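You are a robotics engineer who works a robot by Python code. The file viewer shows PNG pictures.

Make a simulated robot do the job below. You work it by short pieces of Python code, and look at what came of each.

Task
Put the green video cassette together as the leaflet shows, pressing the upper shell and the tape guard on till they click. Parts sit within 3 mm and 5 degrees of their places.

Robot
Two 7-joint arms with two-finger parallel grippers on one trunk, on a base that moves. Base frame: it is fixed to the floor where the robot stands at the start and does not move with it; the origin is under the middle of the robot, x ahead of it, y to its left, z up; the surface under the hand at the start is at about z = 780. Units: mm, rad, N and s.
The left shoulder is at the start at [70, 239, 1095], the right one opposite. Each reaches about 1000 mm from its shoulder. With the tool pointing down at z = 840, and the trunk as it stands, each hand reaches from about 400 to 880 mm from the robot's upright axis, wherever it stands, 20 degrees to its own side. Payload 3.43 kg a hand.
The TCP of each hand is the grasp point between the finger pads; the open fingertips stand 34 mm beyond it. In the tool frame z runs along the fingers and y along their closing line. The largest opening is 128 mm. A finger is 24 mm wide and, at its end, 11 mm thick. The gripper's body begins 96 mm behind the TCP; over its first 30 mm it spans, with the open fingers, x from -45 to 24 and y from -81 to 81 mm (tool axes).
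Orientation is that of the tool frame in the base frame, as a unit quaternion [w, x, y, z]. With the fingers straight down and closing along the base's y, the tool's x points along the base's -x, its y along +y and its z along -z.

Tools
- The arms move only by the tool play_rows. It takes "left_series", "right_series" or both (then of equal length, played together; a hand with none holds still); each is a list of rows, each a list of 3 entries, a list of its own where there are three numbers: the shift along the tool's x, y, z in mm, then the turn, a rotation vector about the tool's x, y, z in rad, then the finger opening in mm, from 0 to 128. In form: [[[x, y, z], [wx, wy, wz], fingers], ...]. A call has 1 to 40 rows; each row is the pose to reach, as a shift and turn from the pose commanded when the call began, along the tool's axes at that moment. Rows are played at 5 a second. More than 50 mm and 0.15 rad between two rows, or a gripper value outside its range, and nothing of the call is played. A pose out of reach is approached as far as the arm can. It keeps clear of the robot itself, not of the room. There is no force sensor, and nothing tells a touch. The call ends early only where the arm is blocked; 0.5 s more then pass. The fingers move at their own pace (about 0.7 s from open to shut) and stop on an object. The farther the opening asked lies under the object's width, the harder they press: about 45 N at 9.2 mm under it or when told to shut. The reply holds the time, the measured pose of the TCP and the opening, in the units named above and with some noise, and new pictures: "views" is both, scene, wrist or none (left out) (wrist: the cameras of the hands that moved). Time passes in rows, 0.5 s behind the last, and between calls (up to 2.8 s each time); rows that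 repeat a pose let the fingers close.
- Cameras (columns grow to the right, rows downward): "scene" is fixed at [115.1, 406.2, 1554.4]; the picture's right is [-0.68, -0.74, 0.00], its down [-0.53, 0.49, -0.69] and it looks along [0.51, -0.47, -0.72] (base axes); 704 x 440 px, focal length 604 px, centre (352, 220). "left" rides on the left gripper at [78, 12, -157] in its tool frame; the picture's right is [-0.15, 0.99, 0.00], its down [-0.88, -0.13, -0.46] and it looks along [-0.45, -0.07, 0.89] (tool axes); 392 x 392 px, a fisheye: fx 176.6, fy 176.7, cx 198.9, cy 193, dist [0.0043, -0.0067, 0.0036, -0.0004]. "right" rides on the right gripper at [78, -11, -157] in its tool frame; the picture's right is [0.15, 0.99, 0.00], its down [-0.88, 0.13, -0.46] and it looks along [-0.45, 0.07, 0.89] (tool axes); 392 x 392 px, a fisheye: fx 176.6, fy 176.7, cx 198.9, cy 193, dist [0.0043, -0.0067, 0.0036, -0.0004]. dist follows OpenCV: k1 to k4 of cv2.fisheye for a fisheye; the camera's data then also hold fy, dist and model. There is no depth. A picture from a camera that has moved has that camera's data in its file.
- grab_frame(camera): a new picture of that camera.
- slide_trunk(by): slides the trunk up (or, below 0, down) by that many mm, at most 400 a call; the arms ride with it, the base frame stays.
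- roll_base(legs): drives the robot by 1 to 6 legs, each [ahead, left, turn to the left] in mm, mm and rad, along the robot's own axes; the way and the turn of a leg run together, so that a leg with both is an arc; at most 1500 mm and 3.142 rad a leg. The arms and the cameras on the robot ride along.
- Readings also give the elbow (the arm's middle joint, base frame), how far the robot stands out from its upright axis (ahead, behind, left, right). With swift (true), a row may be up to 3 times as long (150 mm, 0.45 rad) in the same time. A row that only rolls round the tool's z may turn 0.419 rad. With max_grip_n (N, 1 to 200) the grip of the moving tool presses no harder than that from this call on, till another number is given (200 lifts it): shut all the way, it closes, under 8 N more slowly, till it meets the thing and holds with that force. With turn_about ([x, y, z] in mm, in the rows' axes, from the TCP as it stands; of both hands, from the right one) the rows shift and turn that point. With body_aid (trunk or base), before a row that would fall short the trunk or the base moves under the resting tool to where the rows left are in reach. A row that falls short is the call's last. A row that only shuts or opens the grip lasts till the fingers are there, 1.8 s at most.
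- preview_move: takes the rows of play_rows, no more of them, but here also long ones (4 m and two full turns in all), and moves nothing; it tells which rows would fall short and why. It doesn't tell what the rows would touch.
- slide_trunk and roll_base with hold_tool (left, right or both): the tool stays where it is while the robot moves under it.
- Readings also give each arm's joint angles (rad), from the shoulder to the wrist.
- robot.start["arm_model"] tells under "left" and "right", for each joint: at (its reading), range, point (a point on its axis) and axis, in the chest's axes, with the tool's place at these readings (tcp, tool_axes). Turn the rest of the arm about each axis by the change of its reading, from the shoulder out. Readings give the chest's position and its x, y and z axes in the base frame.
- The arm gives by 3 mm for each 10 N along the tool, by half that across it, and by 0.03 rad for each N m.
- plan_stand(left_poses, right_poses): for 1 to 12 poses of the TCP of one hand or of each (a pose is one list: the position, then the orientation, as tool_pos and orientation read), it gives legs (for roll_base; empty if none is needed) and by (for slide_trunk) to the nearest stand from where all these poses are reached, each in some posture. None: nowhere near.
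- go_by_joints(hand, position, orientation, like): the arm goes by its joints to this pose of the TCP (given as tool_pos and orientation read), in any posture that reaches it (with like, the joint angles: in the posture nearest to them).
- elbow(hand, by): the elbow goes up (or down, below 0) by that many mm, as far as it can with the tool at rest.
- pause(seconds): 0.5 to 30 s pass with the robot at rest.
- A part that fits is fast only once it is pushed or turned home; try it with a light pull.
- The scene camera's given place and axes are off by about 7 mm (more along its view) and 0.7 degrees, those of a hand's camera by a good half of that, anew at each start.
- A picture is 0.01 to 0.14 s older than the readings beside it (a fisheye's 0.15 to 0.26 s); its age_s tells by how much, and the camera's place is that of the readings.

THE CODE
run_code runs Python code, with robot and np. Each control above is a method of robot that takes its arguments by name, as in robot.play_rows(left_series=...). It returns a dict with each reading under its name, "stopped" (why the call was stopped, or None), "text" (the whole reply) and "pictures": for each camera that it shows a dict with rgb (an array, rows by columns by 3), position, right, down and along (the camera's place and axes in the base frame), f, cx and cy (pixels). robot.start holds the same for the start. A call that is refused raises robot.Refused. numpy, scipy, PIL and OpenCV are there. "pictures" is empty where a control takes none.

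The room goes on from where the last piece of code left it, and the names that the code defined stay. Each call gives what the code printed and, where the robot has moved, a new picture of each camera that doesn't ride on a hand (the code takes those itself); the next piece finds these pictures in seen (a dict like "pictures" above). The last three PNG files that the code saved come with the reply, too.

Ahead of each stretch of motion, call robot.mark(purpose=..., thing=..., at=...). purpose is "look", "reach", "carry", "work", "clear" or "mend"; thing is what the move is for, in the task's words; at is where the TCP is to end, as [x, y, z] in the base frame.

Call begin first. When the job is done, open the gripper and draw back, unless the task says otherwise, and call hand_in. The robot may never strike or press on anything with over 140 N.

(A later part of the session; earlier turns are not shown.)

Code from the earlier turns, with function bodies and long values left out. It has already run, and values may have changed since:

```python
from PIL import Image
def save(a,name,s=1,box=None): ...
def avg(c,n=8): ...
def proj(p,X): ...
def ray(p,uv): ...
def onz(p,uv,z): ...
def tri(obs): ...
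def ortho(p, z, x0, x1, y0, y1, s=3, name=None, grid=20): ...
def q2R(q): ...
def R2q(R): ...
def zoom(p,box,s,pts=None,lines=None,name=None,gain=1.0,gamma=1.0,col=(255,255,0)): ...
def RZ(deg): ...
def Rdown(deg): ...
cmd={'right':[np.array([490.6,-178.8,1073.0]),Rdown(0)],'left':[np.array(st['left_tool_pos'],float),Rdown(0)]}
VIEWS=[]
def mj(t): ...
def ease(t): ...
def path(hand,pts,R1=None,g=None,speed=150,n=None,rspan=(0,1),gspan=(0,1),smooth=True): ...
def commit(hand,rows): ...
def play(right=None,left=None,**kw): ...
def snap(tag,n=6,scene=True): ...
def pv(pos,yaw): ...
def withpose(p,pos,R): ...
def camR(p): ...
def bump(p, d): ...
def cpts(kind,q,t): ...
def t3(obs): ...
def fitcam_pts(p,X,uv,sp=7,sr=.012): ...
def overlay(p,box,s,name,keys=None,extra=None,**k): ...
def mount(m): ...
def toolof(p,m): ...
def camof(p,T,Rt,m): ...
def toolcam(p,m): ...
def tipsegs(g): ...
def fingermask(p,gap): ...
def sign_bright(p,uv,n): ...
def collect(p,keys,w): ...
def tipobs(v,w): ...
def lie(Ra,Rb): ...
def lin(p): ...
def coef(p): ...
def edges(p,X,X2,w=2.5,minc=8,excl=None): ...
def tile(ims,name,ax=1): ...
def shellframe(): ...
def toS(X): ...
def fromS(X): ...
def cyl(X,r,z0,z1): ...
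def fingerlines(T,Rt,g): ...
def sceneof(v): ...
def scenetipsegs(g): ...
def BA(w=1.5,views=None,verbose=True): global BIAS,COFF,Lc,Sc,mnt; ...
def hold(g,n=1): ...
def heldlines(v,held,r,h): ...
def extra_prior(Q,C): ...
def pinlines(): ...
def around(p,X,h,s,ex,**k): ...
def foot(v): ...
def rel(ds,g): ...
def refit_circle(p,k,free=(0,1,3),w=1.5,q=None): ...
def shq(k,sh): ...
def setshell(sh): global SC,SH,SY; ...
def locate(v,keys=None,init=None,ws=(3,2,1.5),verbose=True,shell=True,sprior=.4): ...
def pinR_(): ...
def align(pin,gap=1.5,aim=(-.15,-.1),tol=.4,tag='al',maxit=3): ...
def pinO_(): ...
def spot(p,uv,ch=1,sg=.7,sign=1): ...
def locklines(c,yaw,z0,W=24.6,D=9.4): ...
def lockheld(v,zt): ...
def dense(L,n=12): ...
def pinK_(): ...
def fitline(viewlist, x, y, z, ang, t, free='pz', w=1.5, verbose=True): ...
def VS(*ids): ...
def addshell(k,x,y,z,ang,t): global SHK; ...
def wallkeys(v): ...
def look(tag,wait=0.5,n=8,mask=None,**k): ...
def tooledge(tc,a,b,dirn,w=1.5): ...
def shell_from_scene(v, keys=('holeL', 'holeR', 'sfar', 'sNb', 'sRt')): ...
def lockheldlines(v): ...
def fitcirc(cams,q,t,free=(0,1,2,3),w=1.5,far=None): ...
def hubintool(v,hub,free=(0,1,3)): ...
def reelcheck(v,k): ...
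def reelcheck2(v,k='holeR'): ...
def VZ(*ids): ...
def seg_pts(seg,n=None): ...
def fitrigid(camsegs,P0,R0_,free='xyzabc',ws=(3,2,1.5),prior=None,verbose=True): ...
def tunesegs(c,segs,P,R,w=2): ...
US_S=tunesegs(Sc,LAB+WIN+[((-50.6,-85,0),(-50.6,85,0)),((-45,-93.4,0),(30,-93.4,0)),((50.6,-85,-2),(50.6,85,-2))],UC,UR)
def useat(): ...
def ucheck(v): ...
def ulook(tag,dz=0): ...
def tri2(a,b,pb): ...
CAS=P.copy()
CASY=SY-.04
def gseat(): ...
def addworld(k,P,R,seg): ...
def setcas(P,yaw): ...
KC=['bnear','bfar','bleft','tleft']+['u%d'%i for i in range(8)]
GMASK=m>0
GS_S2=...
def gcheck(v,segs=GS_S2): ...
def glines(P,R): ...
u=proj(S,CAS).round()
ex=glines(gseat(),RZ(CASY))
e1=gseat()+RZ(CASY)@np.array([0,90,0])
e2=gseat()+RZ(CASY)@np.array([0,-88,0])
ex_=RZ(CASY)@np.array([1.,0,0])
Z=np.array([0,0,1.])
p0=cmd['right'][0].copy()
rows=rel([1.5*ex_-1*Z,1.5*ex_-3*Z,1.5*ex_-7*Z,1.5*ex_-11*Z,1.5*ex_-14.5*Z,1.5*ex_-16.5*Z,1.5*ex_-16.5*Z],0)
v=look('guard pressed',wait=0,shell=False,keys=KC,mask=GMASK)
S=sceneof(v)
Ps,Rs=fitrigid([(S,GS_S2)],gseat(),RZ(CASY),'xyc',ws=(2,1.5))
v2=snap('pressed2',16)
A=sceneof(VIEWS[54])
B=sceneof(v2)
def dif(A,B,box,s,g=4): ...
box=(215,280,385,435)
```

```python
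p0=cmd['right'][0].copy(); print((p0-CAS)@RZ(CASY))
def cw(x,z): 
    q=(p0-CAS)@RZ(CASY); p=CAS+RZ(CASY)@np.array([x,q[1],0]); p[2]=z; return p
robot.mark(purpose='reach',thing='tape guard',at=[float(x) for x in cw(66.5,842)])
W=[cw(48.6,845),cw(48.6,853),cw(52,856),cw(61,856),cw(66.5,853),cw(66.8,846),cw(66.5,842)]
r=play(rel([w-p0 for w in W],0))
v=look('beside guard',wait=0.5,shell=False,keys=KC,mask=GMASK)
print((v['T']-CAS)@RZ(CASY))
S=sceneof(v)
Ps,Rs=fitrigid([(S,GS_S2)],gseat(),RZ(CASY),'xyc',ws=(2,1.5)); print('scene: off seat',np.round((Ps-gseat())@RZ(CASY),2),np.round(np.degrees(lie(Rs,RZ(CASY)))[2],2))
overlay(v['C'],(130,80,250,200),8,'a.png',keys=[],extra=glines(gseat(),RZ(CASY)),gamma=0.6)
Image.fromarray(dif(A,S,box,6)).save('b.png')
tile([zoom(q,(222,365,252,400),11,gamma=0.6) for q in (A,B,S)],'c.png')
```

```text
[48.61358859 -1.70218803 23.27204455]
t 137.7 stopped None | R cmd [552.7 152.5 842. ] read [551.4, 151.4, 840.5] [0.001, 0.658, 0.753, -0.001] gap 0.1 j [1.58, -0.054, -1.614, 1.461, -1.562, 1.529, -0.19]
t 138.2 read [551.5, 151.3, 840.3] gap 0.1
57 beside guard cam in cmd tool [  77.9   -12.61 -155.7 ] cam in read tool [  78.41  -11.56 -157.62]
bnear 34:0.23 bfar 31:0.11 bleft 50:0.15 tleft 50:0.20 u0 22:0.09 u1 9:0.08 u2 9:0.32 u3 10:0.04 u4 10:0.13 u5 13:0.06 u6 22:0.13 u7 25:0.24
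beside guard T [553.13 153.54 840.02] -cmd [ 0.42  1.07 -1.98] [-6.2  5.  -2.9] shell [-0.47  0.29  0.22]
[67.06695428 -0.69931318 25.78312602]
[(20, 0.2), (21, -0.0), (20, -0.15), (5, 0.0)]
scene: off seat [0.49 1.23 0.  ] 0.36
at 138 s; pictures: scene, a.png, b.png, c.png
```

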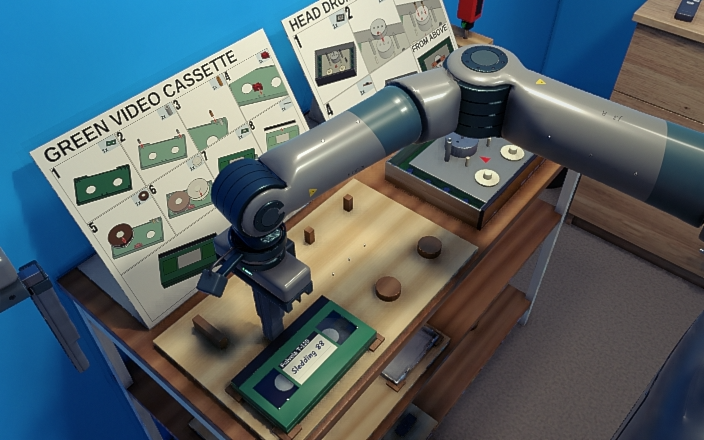

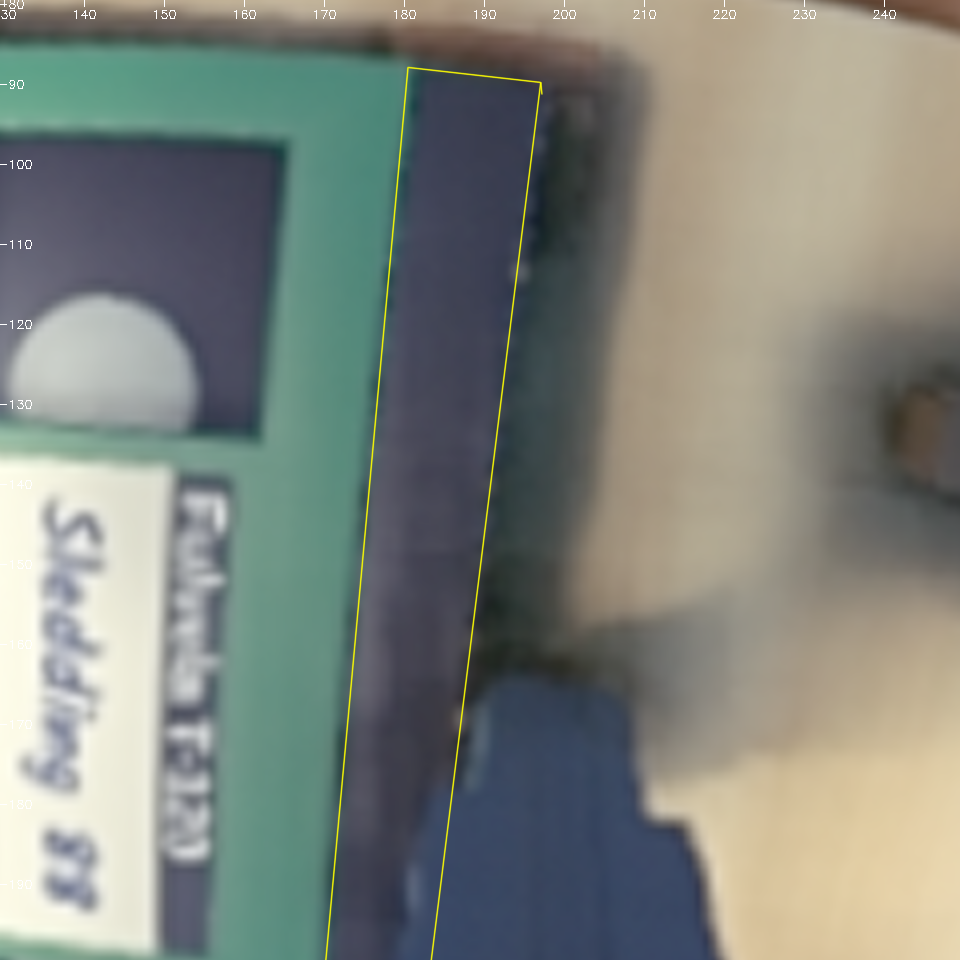

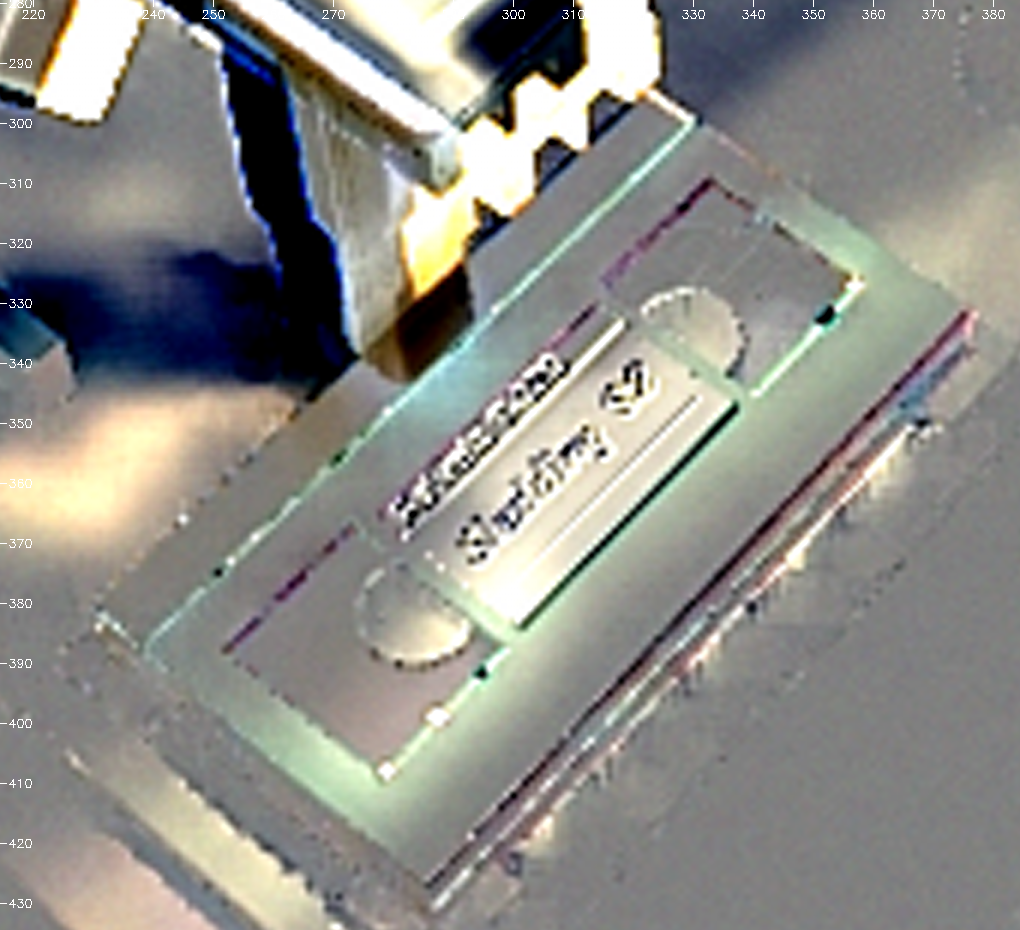

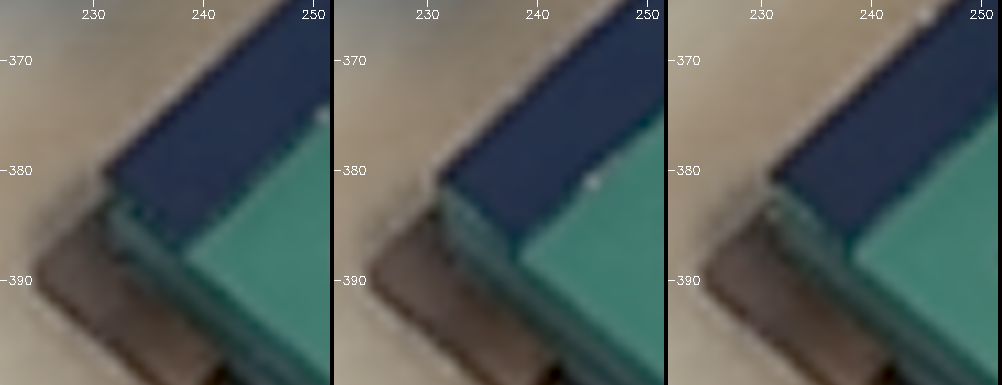

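```python
v57=v; S57=S
p0=cmd['right'][0].copy()
robot.mark(purpose='work',thing='tape guard',at=[float(x) for x in p0-5.8*ex_+4*Z])
r=play(rel([-3.5*ex_,-5.8*ex_,-5.8*ex_+1.5*Z,-5.8*ex_+3*Z,-5.8*ex_+4*Z],0))
v=look('guard pull',wait=0.5,shell=False,keys=[k for k in KC if not k.startswith('u')],mask=GMASK)
print((v['T']-CAS)@RZ(CASY))
S=sceneof(v)
Ps,Rs=fitrigid([(S,GS_S2)],gseat(),RZ(CASY),'xyc',ws=(2,1.5)); print('scene: off seat',np.round((Ps-gseat())@RZ(CASY),2),np.round(np.degrees(lie(Rs,RZ(CASY)))[2],2))
overlay(v['C'],(130,80,250,200),8,'a.png',keys=[],extra=glines(gseat(),RZ(CASY)),gamma=0.6)
Image.fromarray(dif(S57,S,box,6,2)).save('b.png')
tile([tile([zoom(q,(220,365,260,405),12,gamma=0.6) for q in (S57,S)],None),tile([zoom(q,(305,282,345,322),12,gamma=0.6) for q in (S57,S)],None)],'c.png',0)
```

```text
t 139.6 stopped None | R cmd [547.  151.7 846. ] read [546.8, 151.2, 845.5] [0.003, 0.658, 0.753, 0.001] gap 0.1 j [1.587, -0.049, -1.611, 1.487, -1.56, 1.531, -0.169]
t 140.1 read [546.7, 151.1, 845.7] gap 0.1
58 guard pull cam in cmd tool [  78.98  -12.41 -157.1 ] cam in read tool [  78.94  -11.72 -157.72]
bnear 35:0.08 bfar 31:0.05 bleft 50:0.11 tleft 50:0.22
guard pull T [547.94 153.35 845.5 ] -cmd [ 0.98  1.68 -0.5 ] [-6.1  1.3 -3.1] shell [-0.47  0.29  0.22]
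[61.90025869 -0.17619869 31.26103355]
[(18, -0.01), (21, 0.0), (20, 0.04), (5, -0.0)]
scene: off seat [ 0.57 -1.35  0.  ] 0.01
at 140 s; pictures: scene, a.png, b.png, c.png
```

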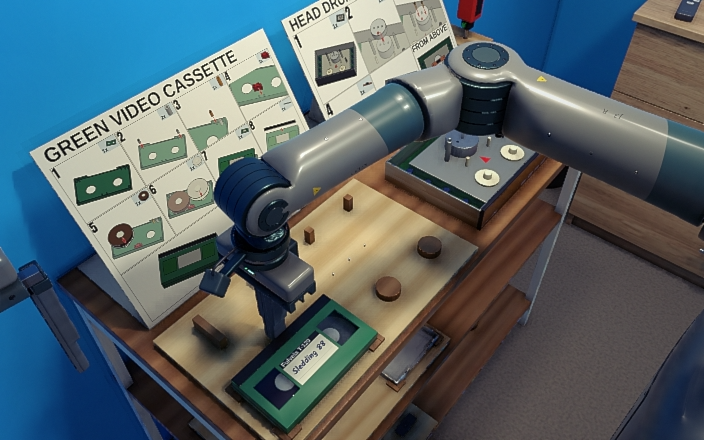

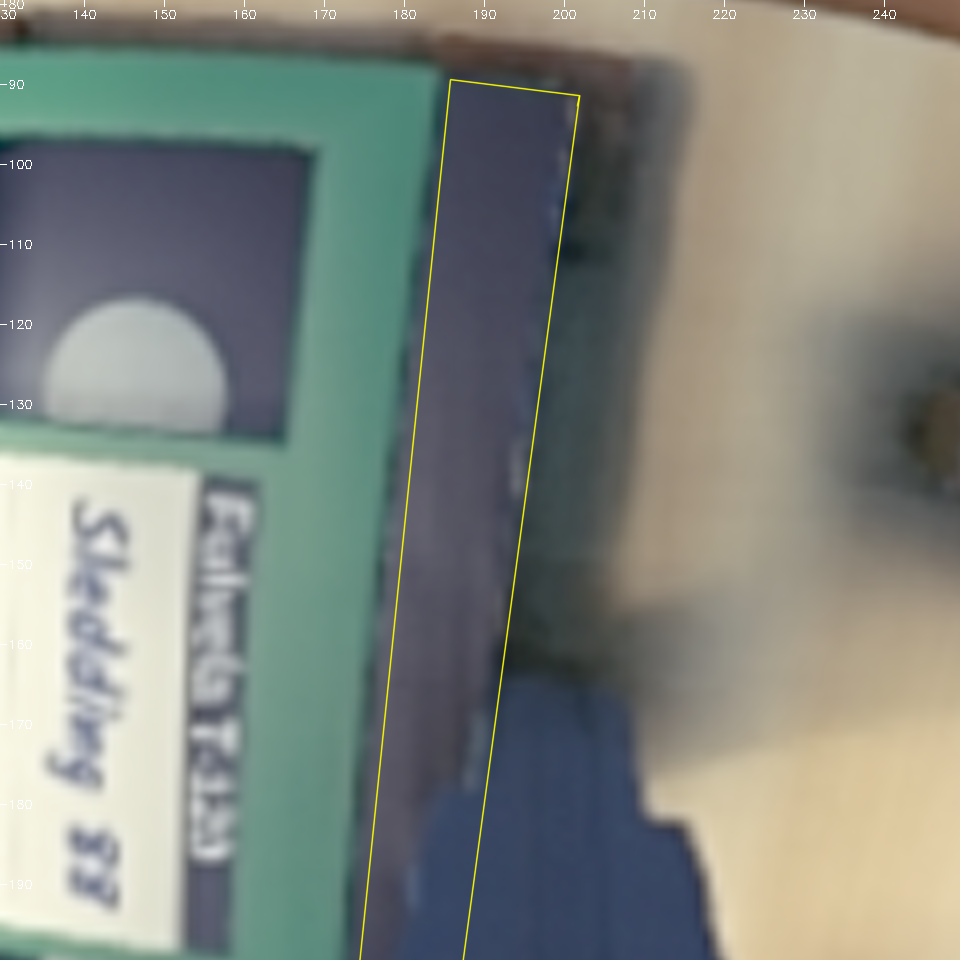

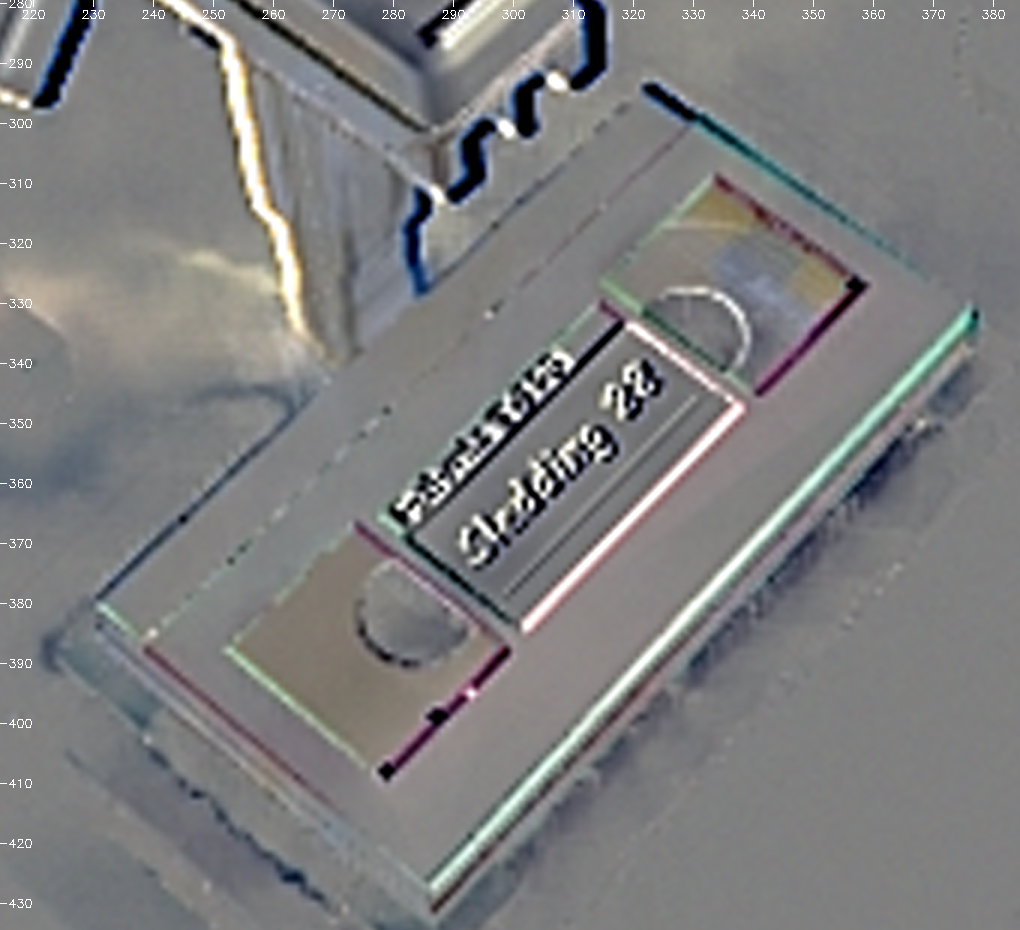

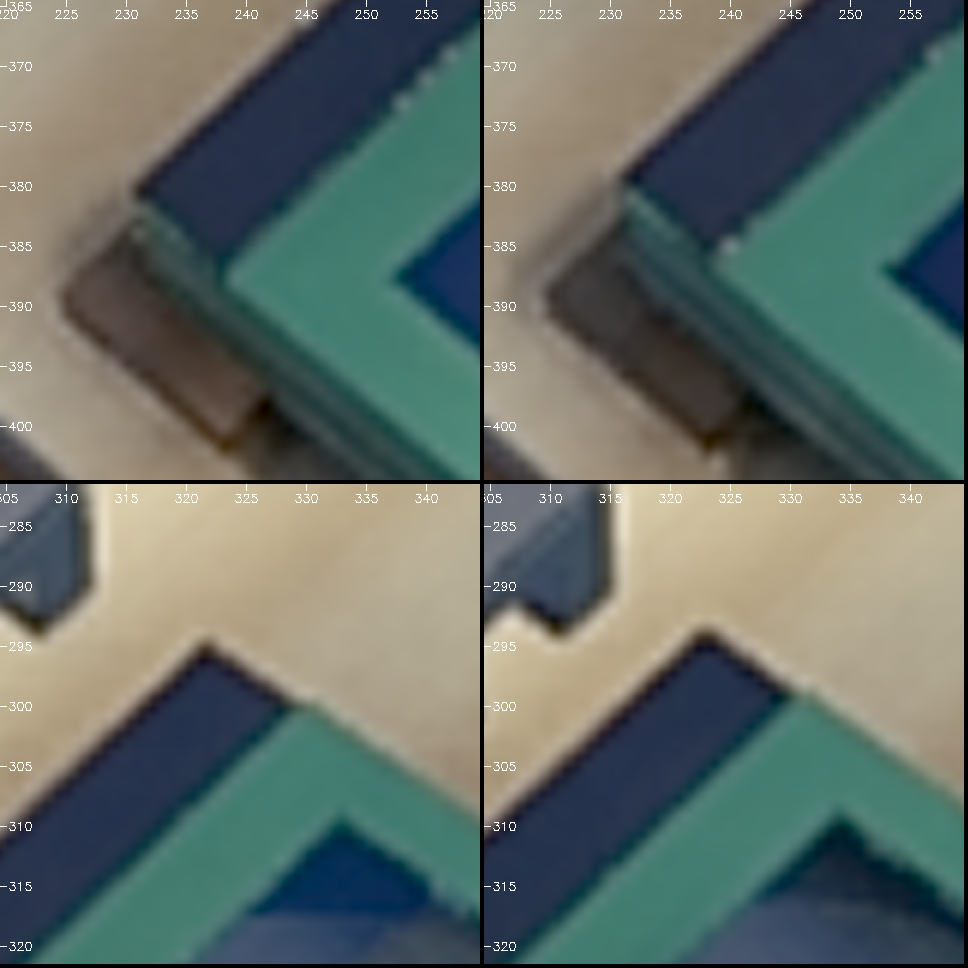

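```python
p0=cmd['right'][0].copy()
robot.mark(purpose='work',thing='tape guard',at=[float(x) for x in p0-4.5*Z])
r=play(rel([-2*Z,-4*Z,-4.5*Z+1*ex_],0))
p0=cmd['right'][0].copy()
goal=np.array([545.,125.,975.])
robot.mark(purpose='clear',thing='video cassette',at=[float(x) for x in goal])
rows=rel([5*ex_,9*ex_+5*Z,10*ex_+22*Z],0)
for t_,g_ in ((.27,30),(.6,70),(.87,110),(1,128)):
    a_=10*ex_+22*Z; rows+=rel([a_+(goal-p0-a_)*t_],g_)
r=play(rows,max_grip_n=200)
v=look('final',wait=0.5,shell=False,keys=KC)
S=sceneof(v)
Ps,Rs=fitrigid([(S,GS_S2)],gseat(),RZ(CASY),'xyc',ws=(2,1.5)); print('scene: guard off seat',np.round((Ps-gseat())@RZ(CASY),2),np.round(np.degrees(lie(Rs,RZ(CASY)))[2],2))
Pu,Ru=fitrigid([(S,US_S)],CAS,RZ(CASY),'xyc',ws=(2,1.5)); print('scene: shell off',np.round((Pu-CAS)@RZ(CASY),2),np.round(np.degrees(lie(Ru,RZ(CASY)))[2],2))
save(v['R']['rgb'].astype(np.uint8),'a.png',2.5)
zoom(S,(210,280,395,440),6,name='b.png',gamma=0.8)
tile([tile([zoom(q,(220,365,260,405),12,gamma=0.6) for q in (S57,S)],None),tile([zoom(q,(305,282,345,322),12,gamma=0.6) for q in (S57,S)],None)],'c.png',0)
```

```text
t 141.2 stopped None | R cmd [548.  151.8 841.5] read [548.2, 151.7, 840.7] [0.003, 0.658, 0.753, 0.0] gap 0.1 j [1.581, -0.051, -1.614, 1.484, -1.566, 1.527, -0.171]
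t 143.1 stopped None | R cmd [545. 125. 975.] read [541.3, 123.8, 973.1] [0.0, 0.659, 0.752, 0.0] gap 128.0 j [1.752, 0.012, -1.478, 1.525, -1.396, 1.672, -0.176]
t 143.6 read [541.6, 123.7, 973.3] gap 128.0
59 final cam in cmd tool [  77.02  -14.44 -155.7 ] cam in read tool [  77.32  -11.42 -157.62]
bnear 36:0.25 bfar 35:0.10 bleft 50:0.10 tleft 50:0.15 u0 22:0.09 u1 9:0.25 u2 9:0.10 u3 10:0.07 u4 10:0.09 u5 13:0.05 u6 22:0.10
final T [545.3  124.41 973.37] -cmd [ 0.3  -0.59 -1.63] [-7.3  7.4 -3.1] shell [-0.47  0.29  0.22]
[(21, 0.16), (21, -0.05), (20, -0.14)]
scene: guard off seat [-0.83 -4.92  0.  ] 0.21
[(22, 0.07), (10, 0.06), (10, 0.01), (10, -0.09), (10, -0.02), (13, 0.1), (56, -0.03), (25, -0.1)]
scene: shell off [-0.84  0.04  0.  ] 0.22
at 144 s; pictures: scene, a.png, b.png, c.png
```

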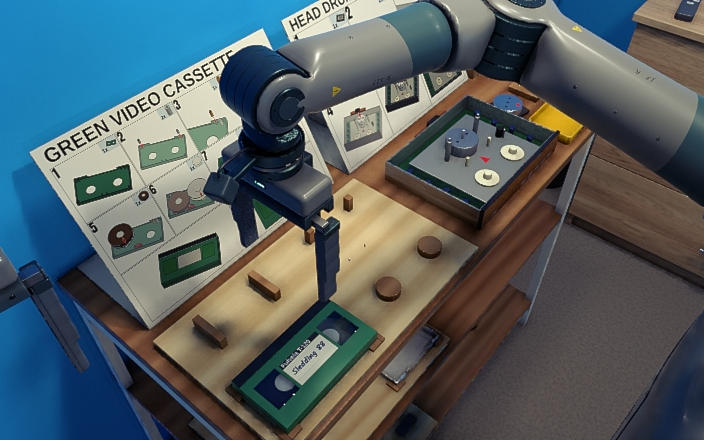

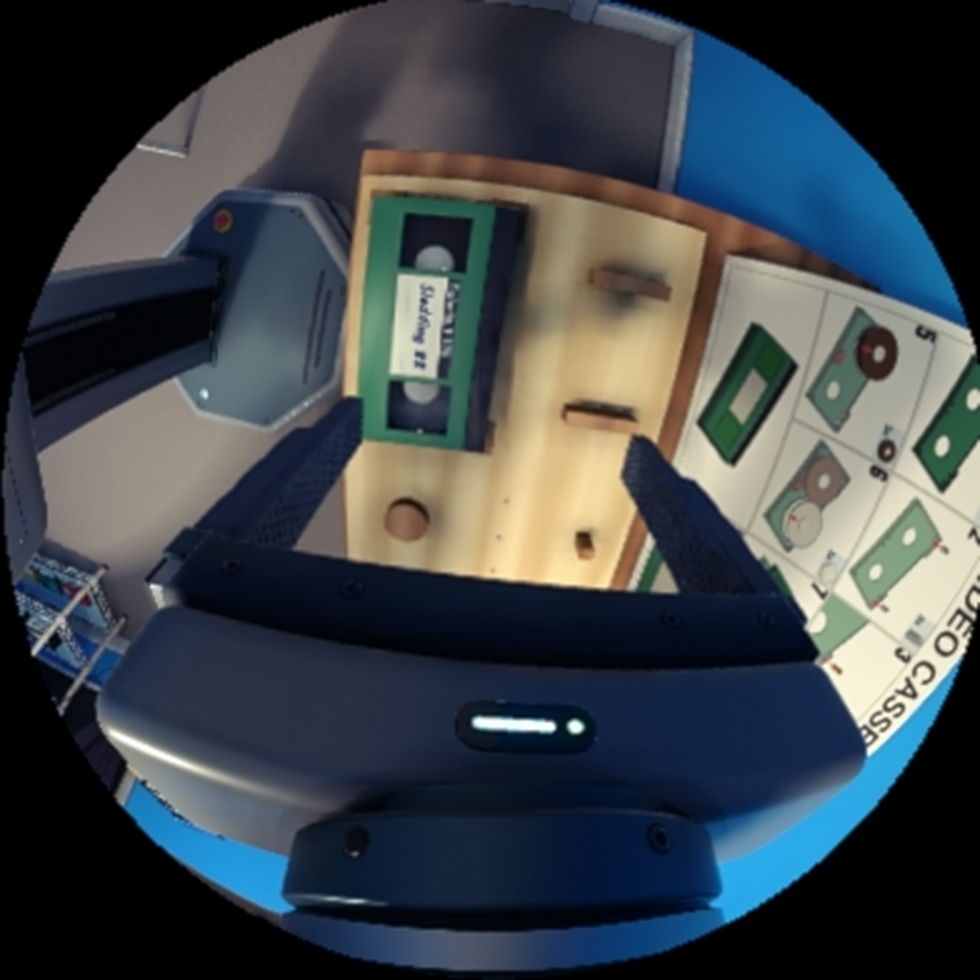

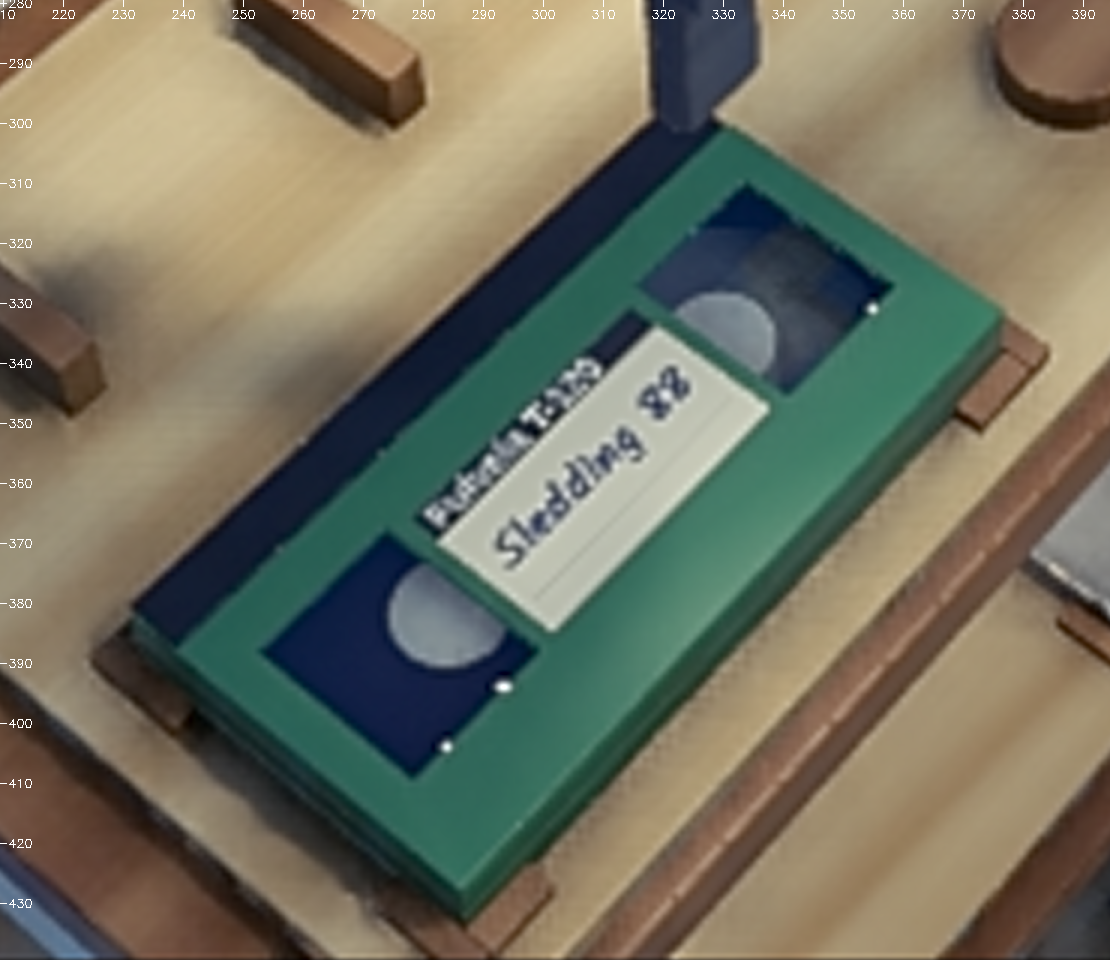

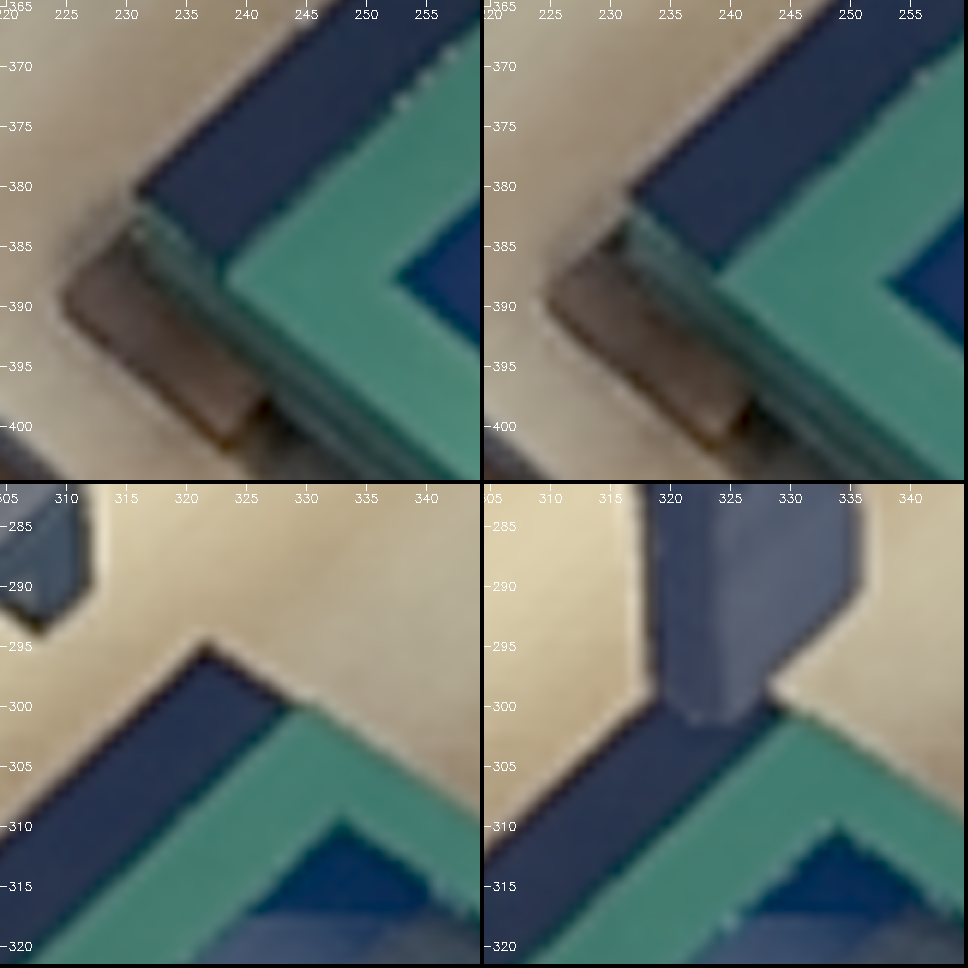

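```python
c=v['C']
exf=glines(gseat()+RZ(CASY)@np.array([-0.84,0,0]),RZ(CASY))
tile([tile([around(c,e1,16,15,[],gamma=0.6),around(c,e2,16,15,[],gamma=0.6)],None),tile([around(c,e1,16,15,exf,gamma=0.6),around(c,e2,16,15,exf,gamma=0.6)],None)],'a.png',0)
zoom(c,(135,65,225,195),7,name='b.png',gamma=0.6)
print(v['read'].get('left_finger_gap'),v['read'].get('left_tool_pos'))
```

```text
128.2 [512.8, 455.8, 1072.6]
at 144 s; pictures: a.png, b.png
```

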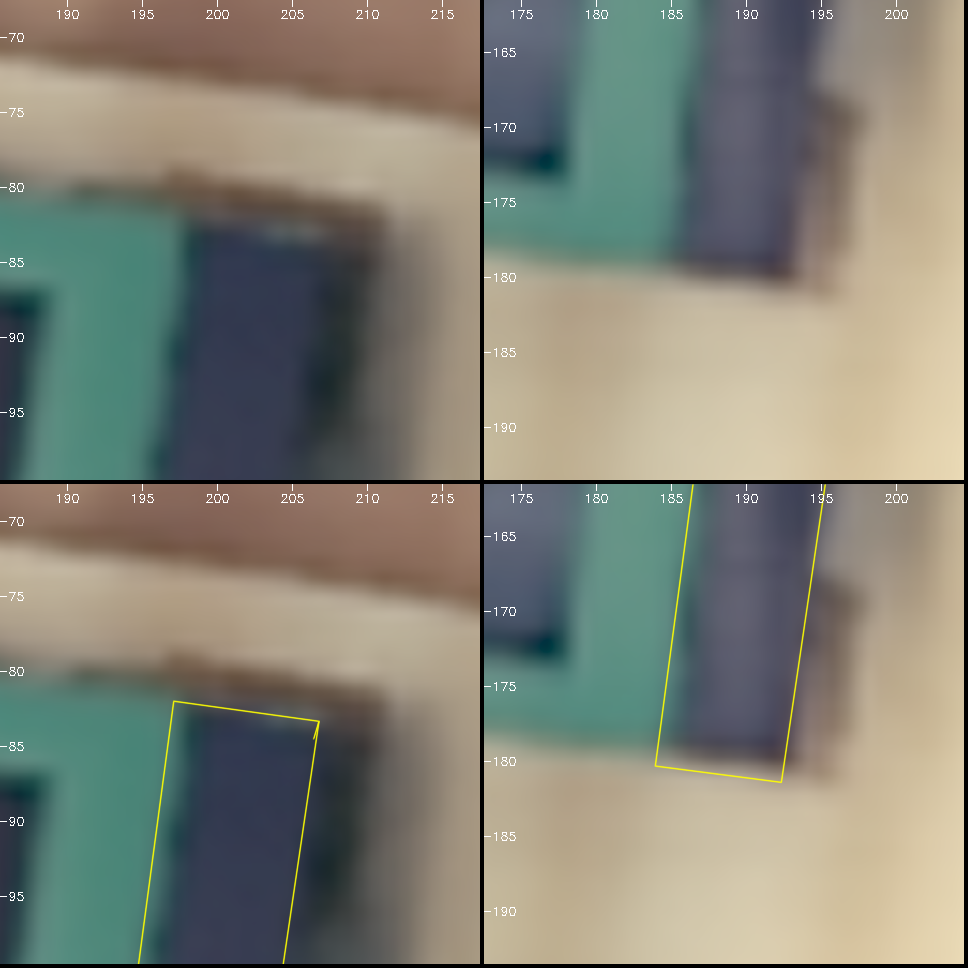

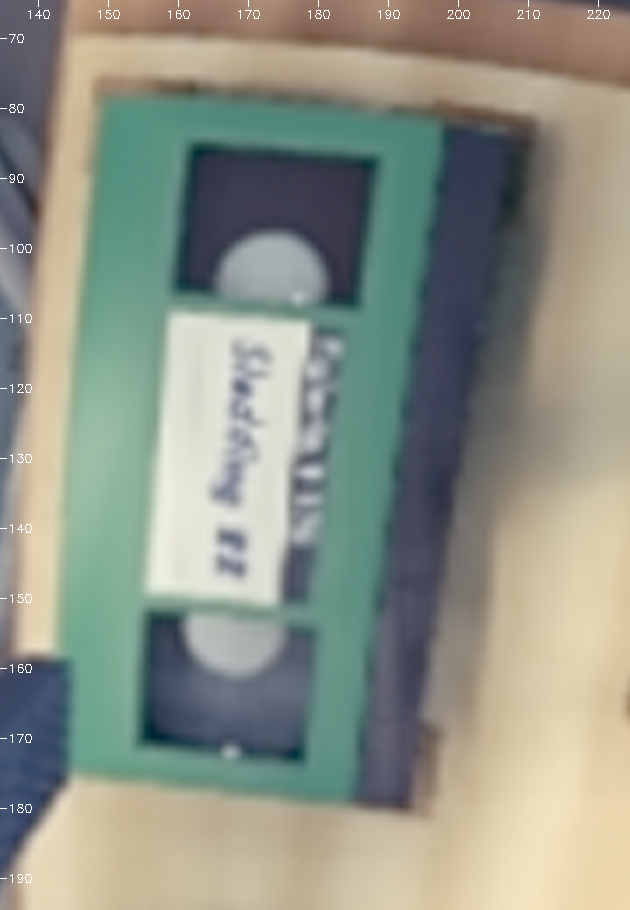

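Request:
hand_in()

```text
Handed in.
```

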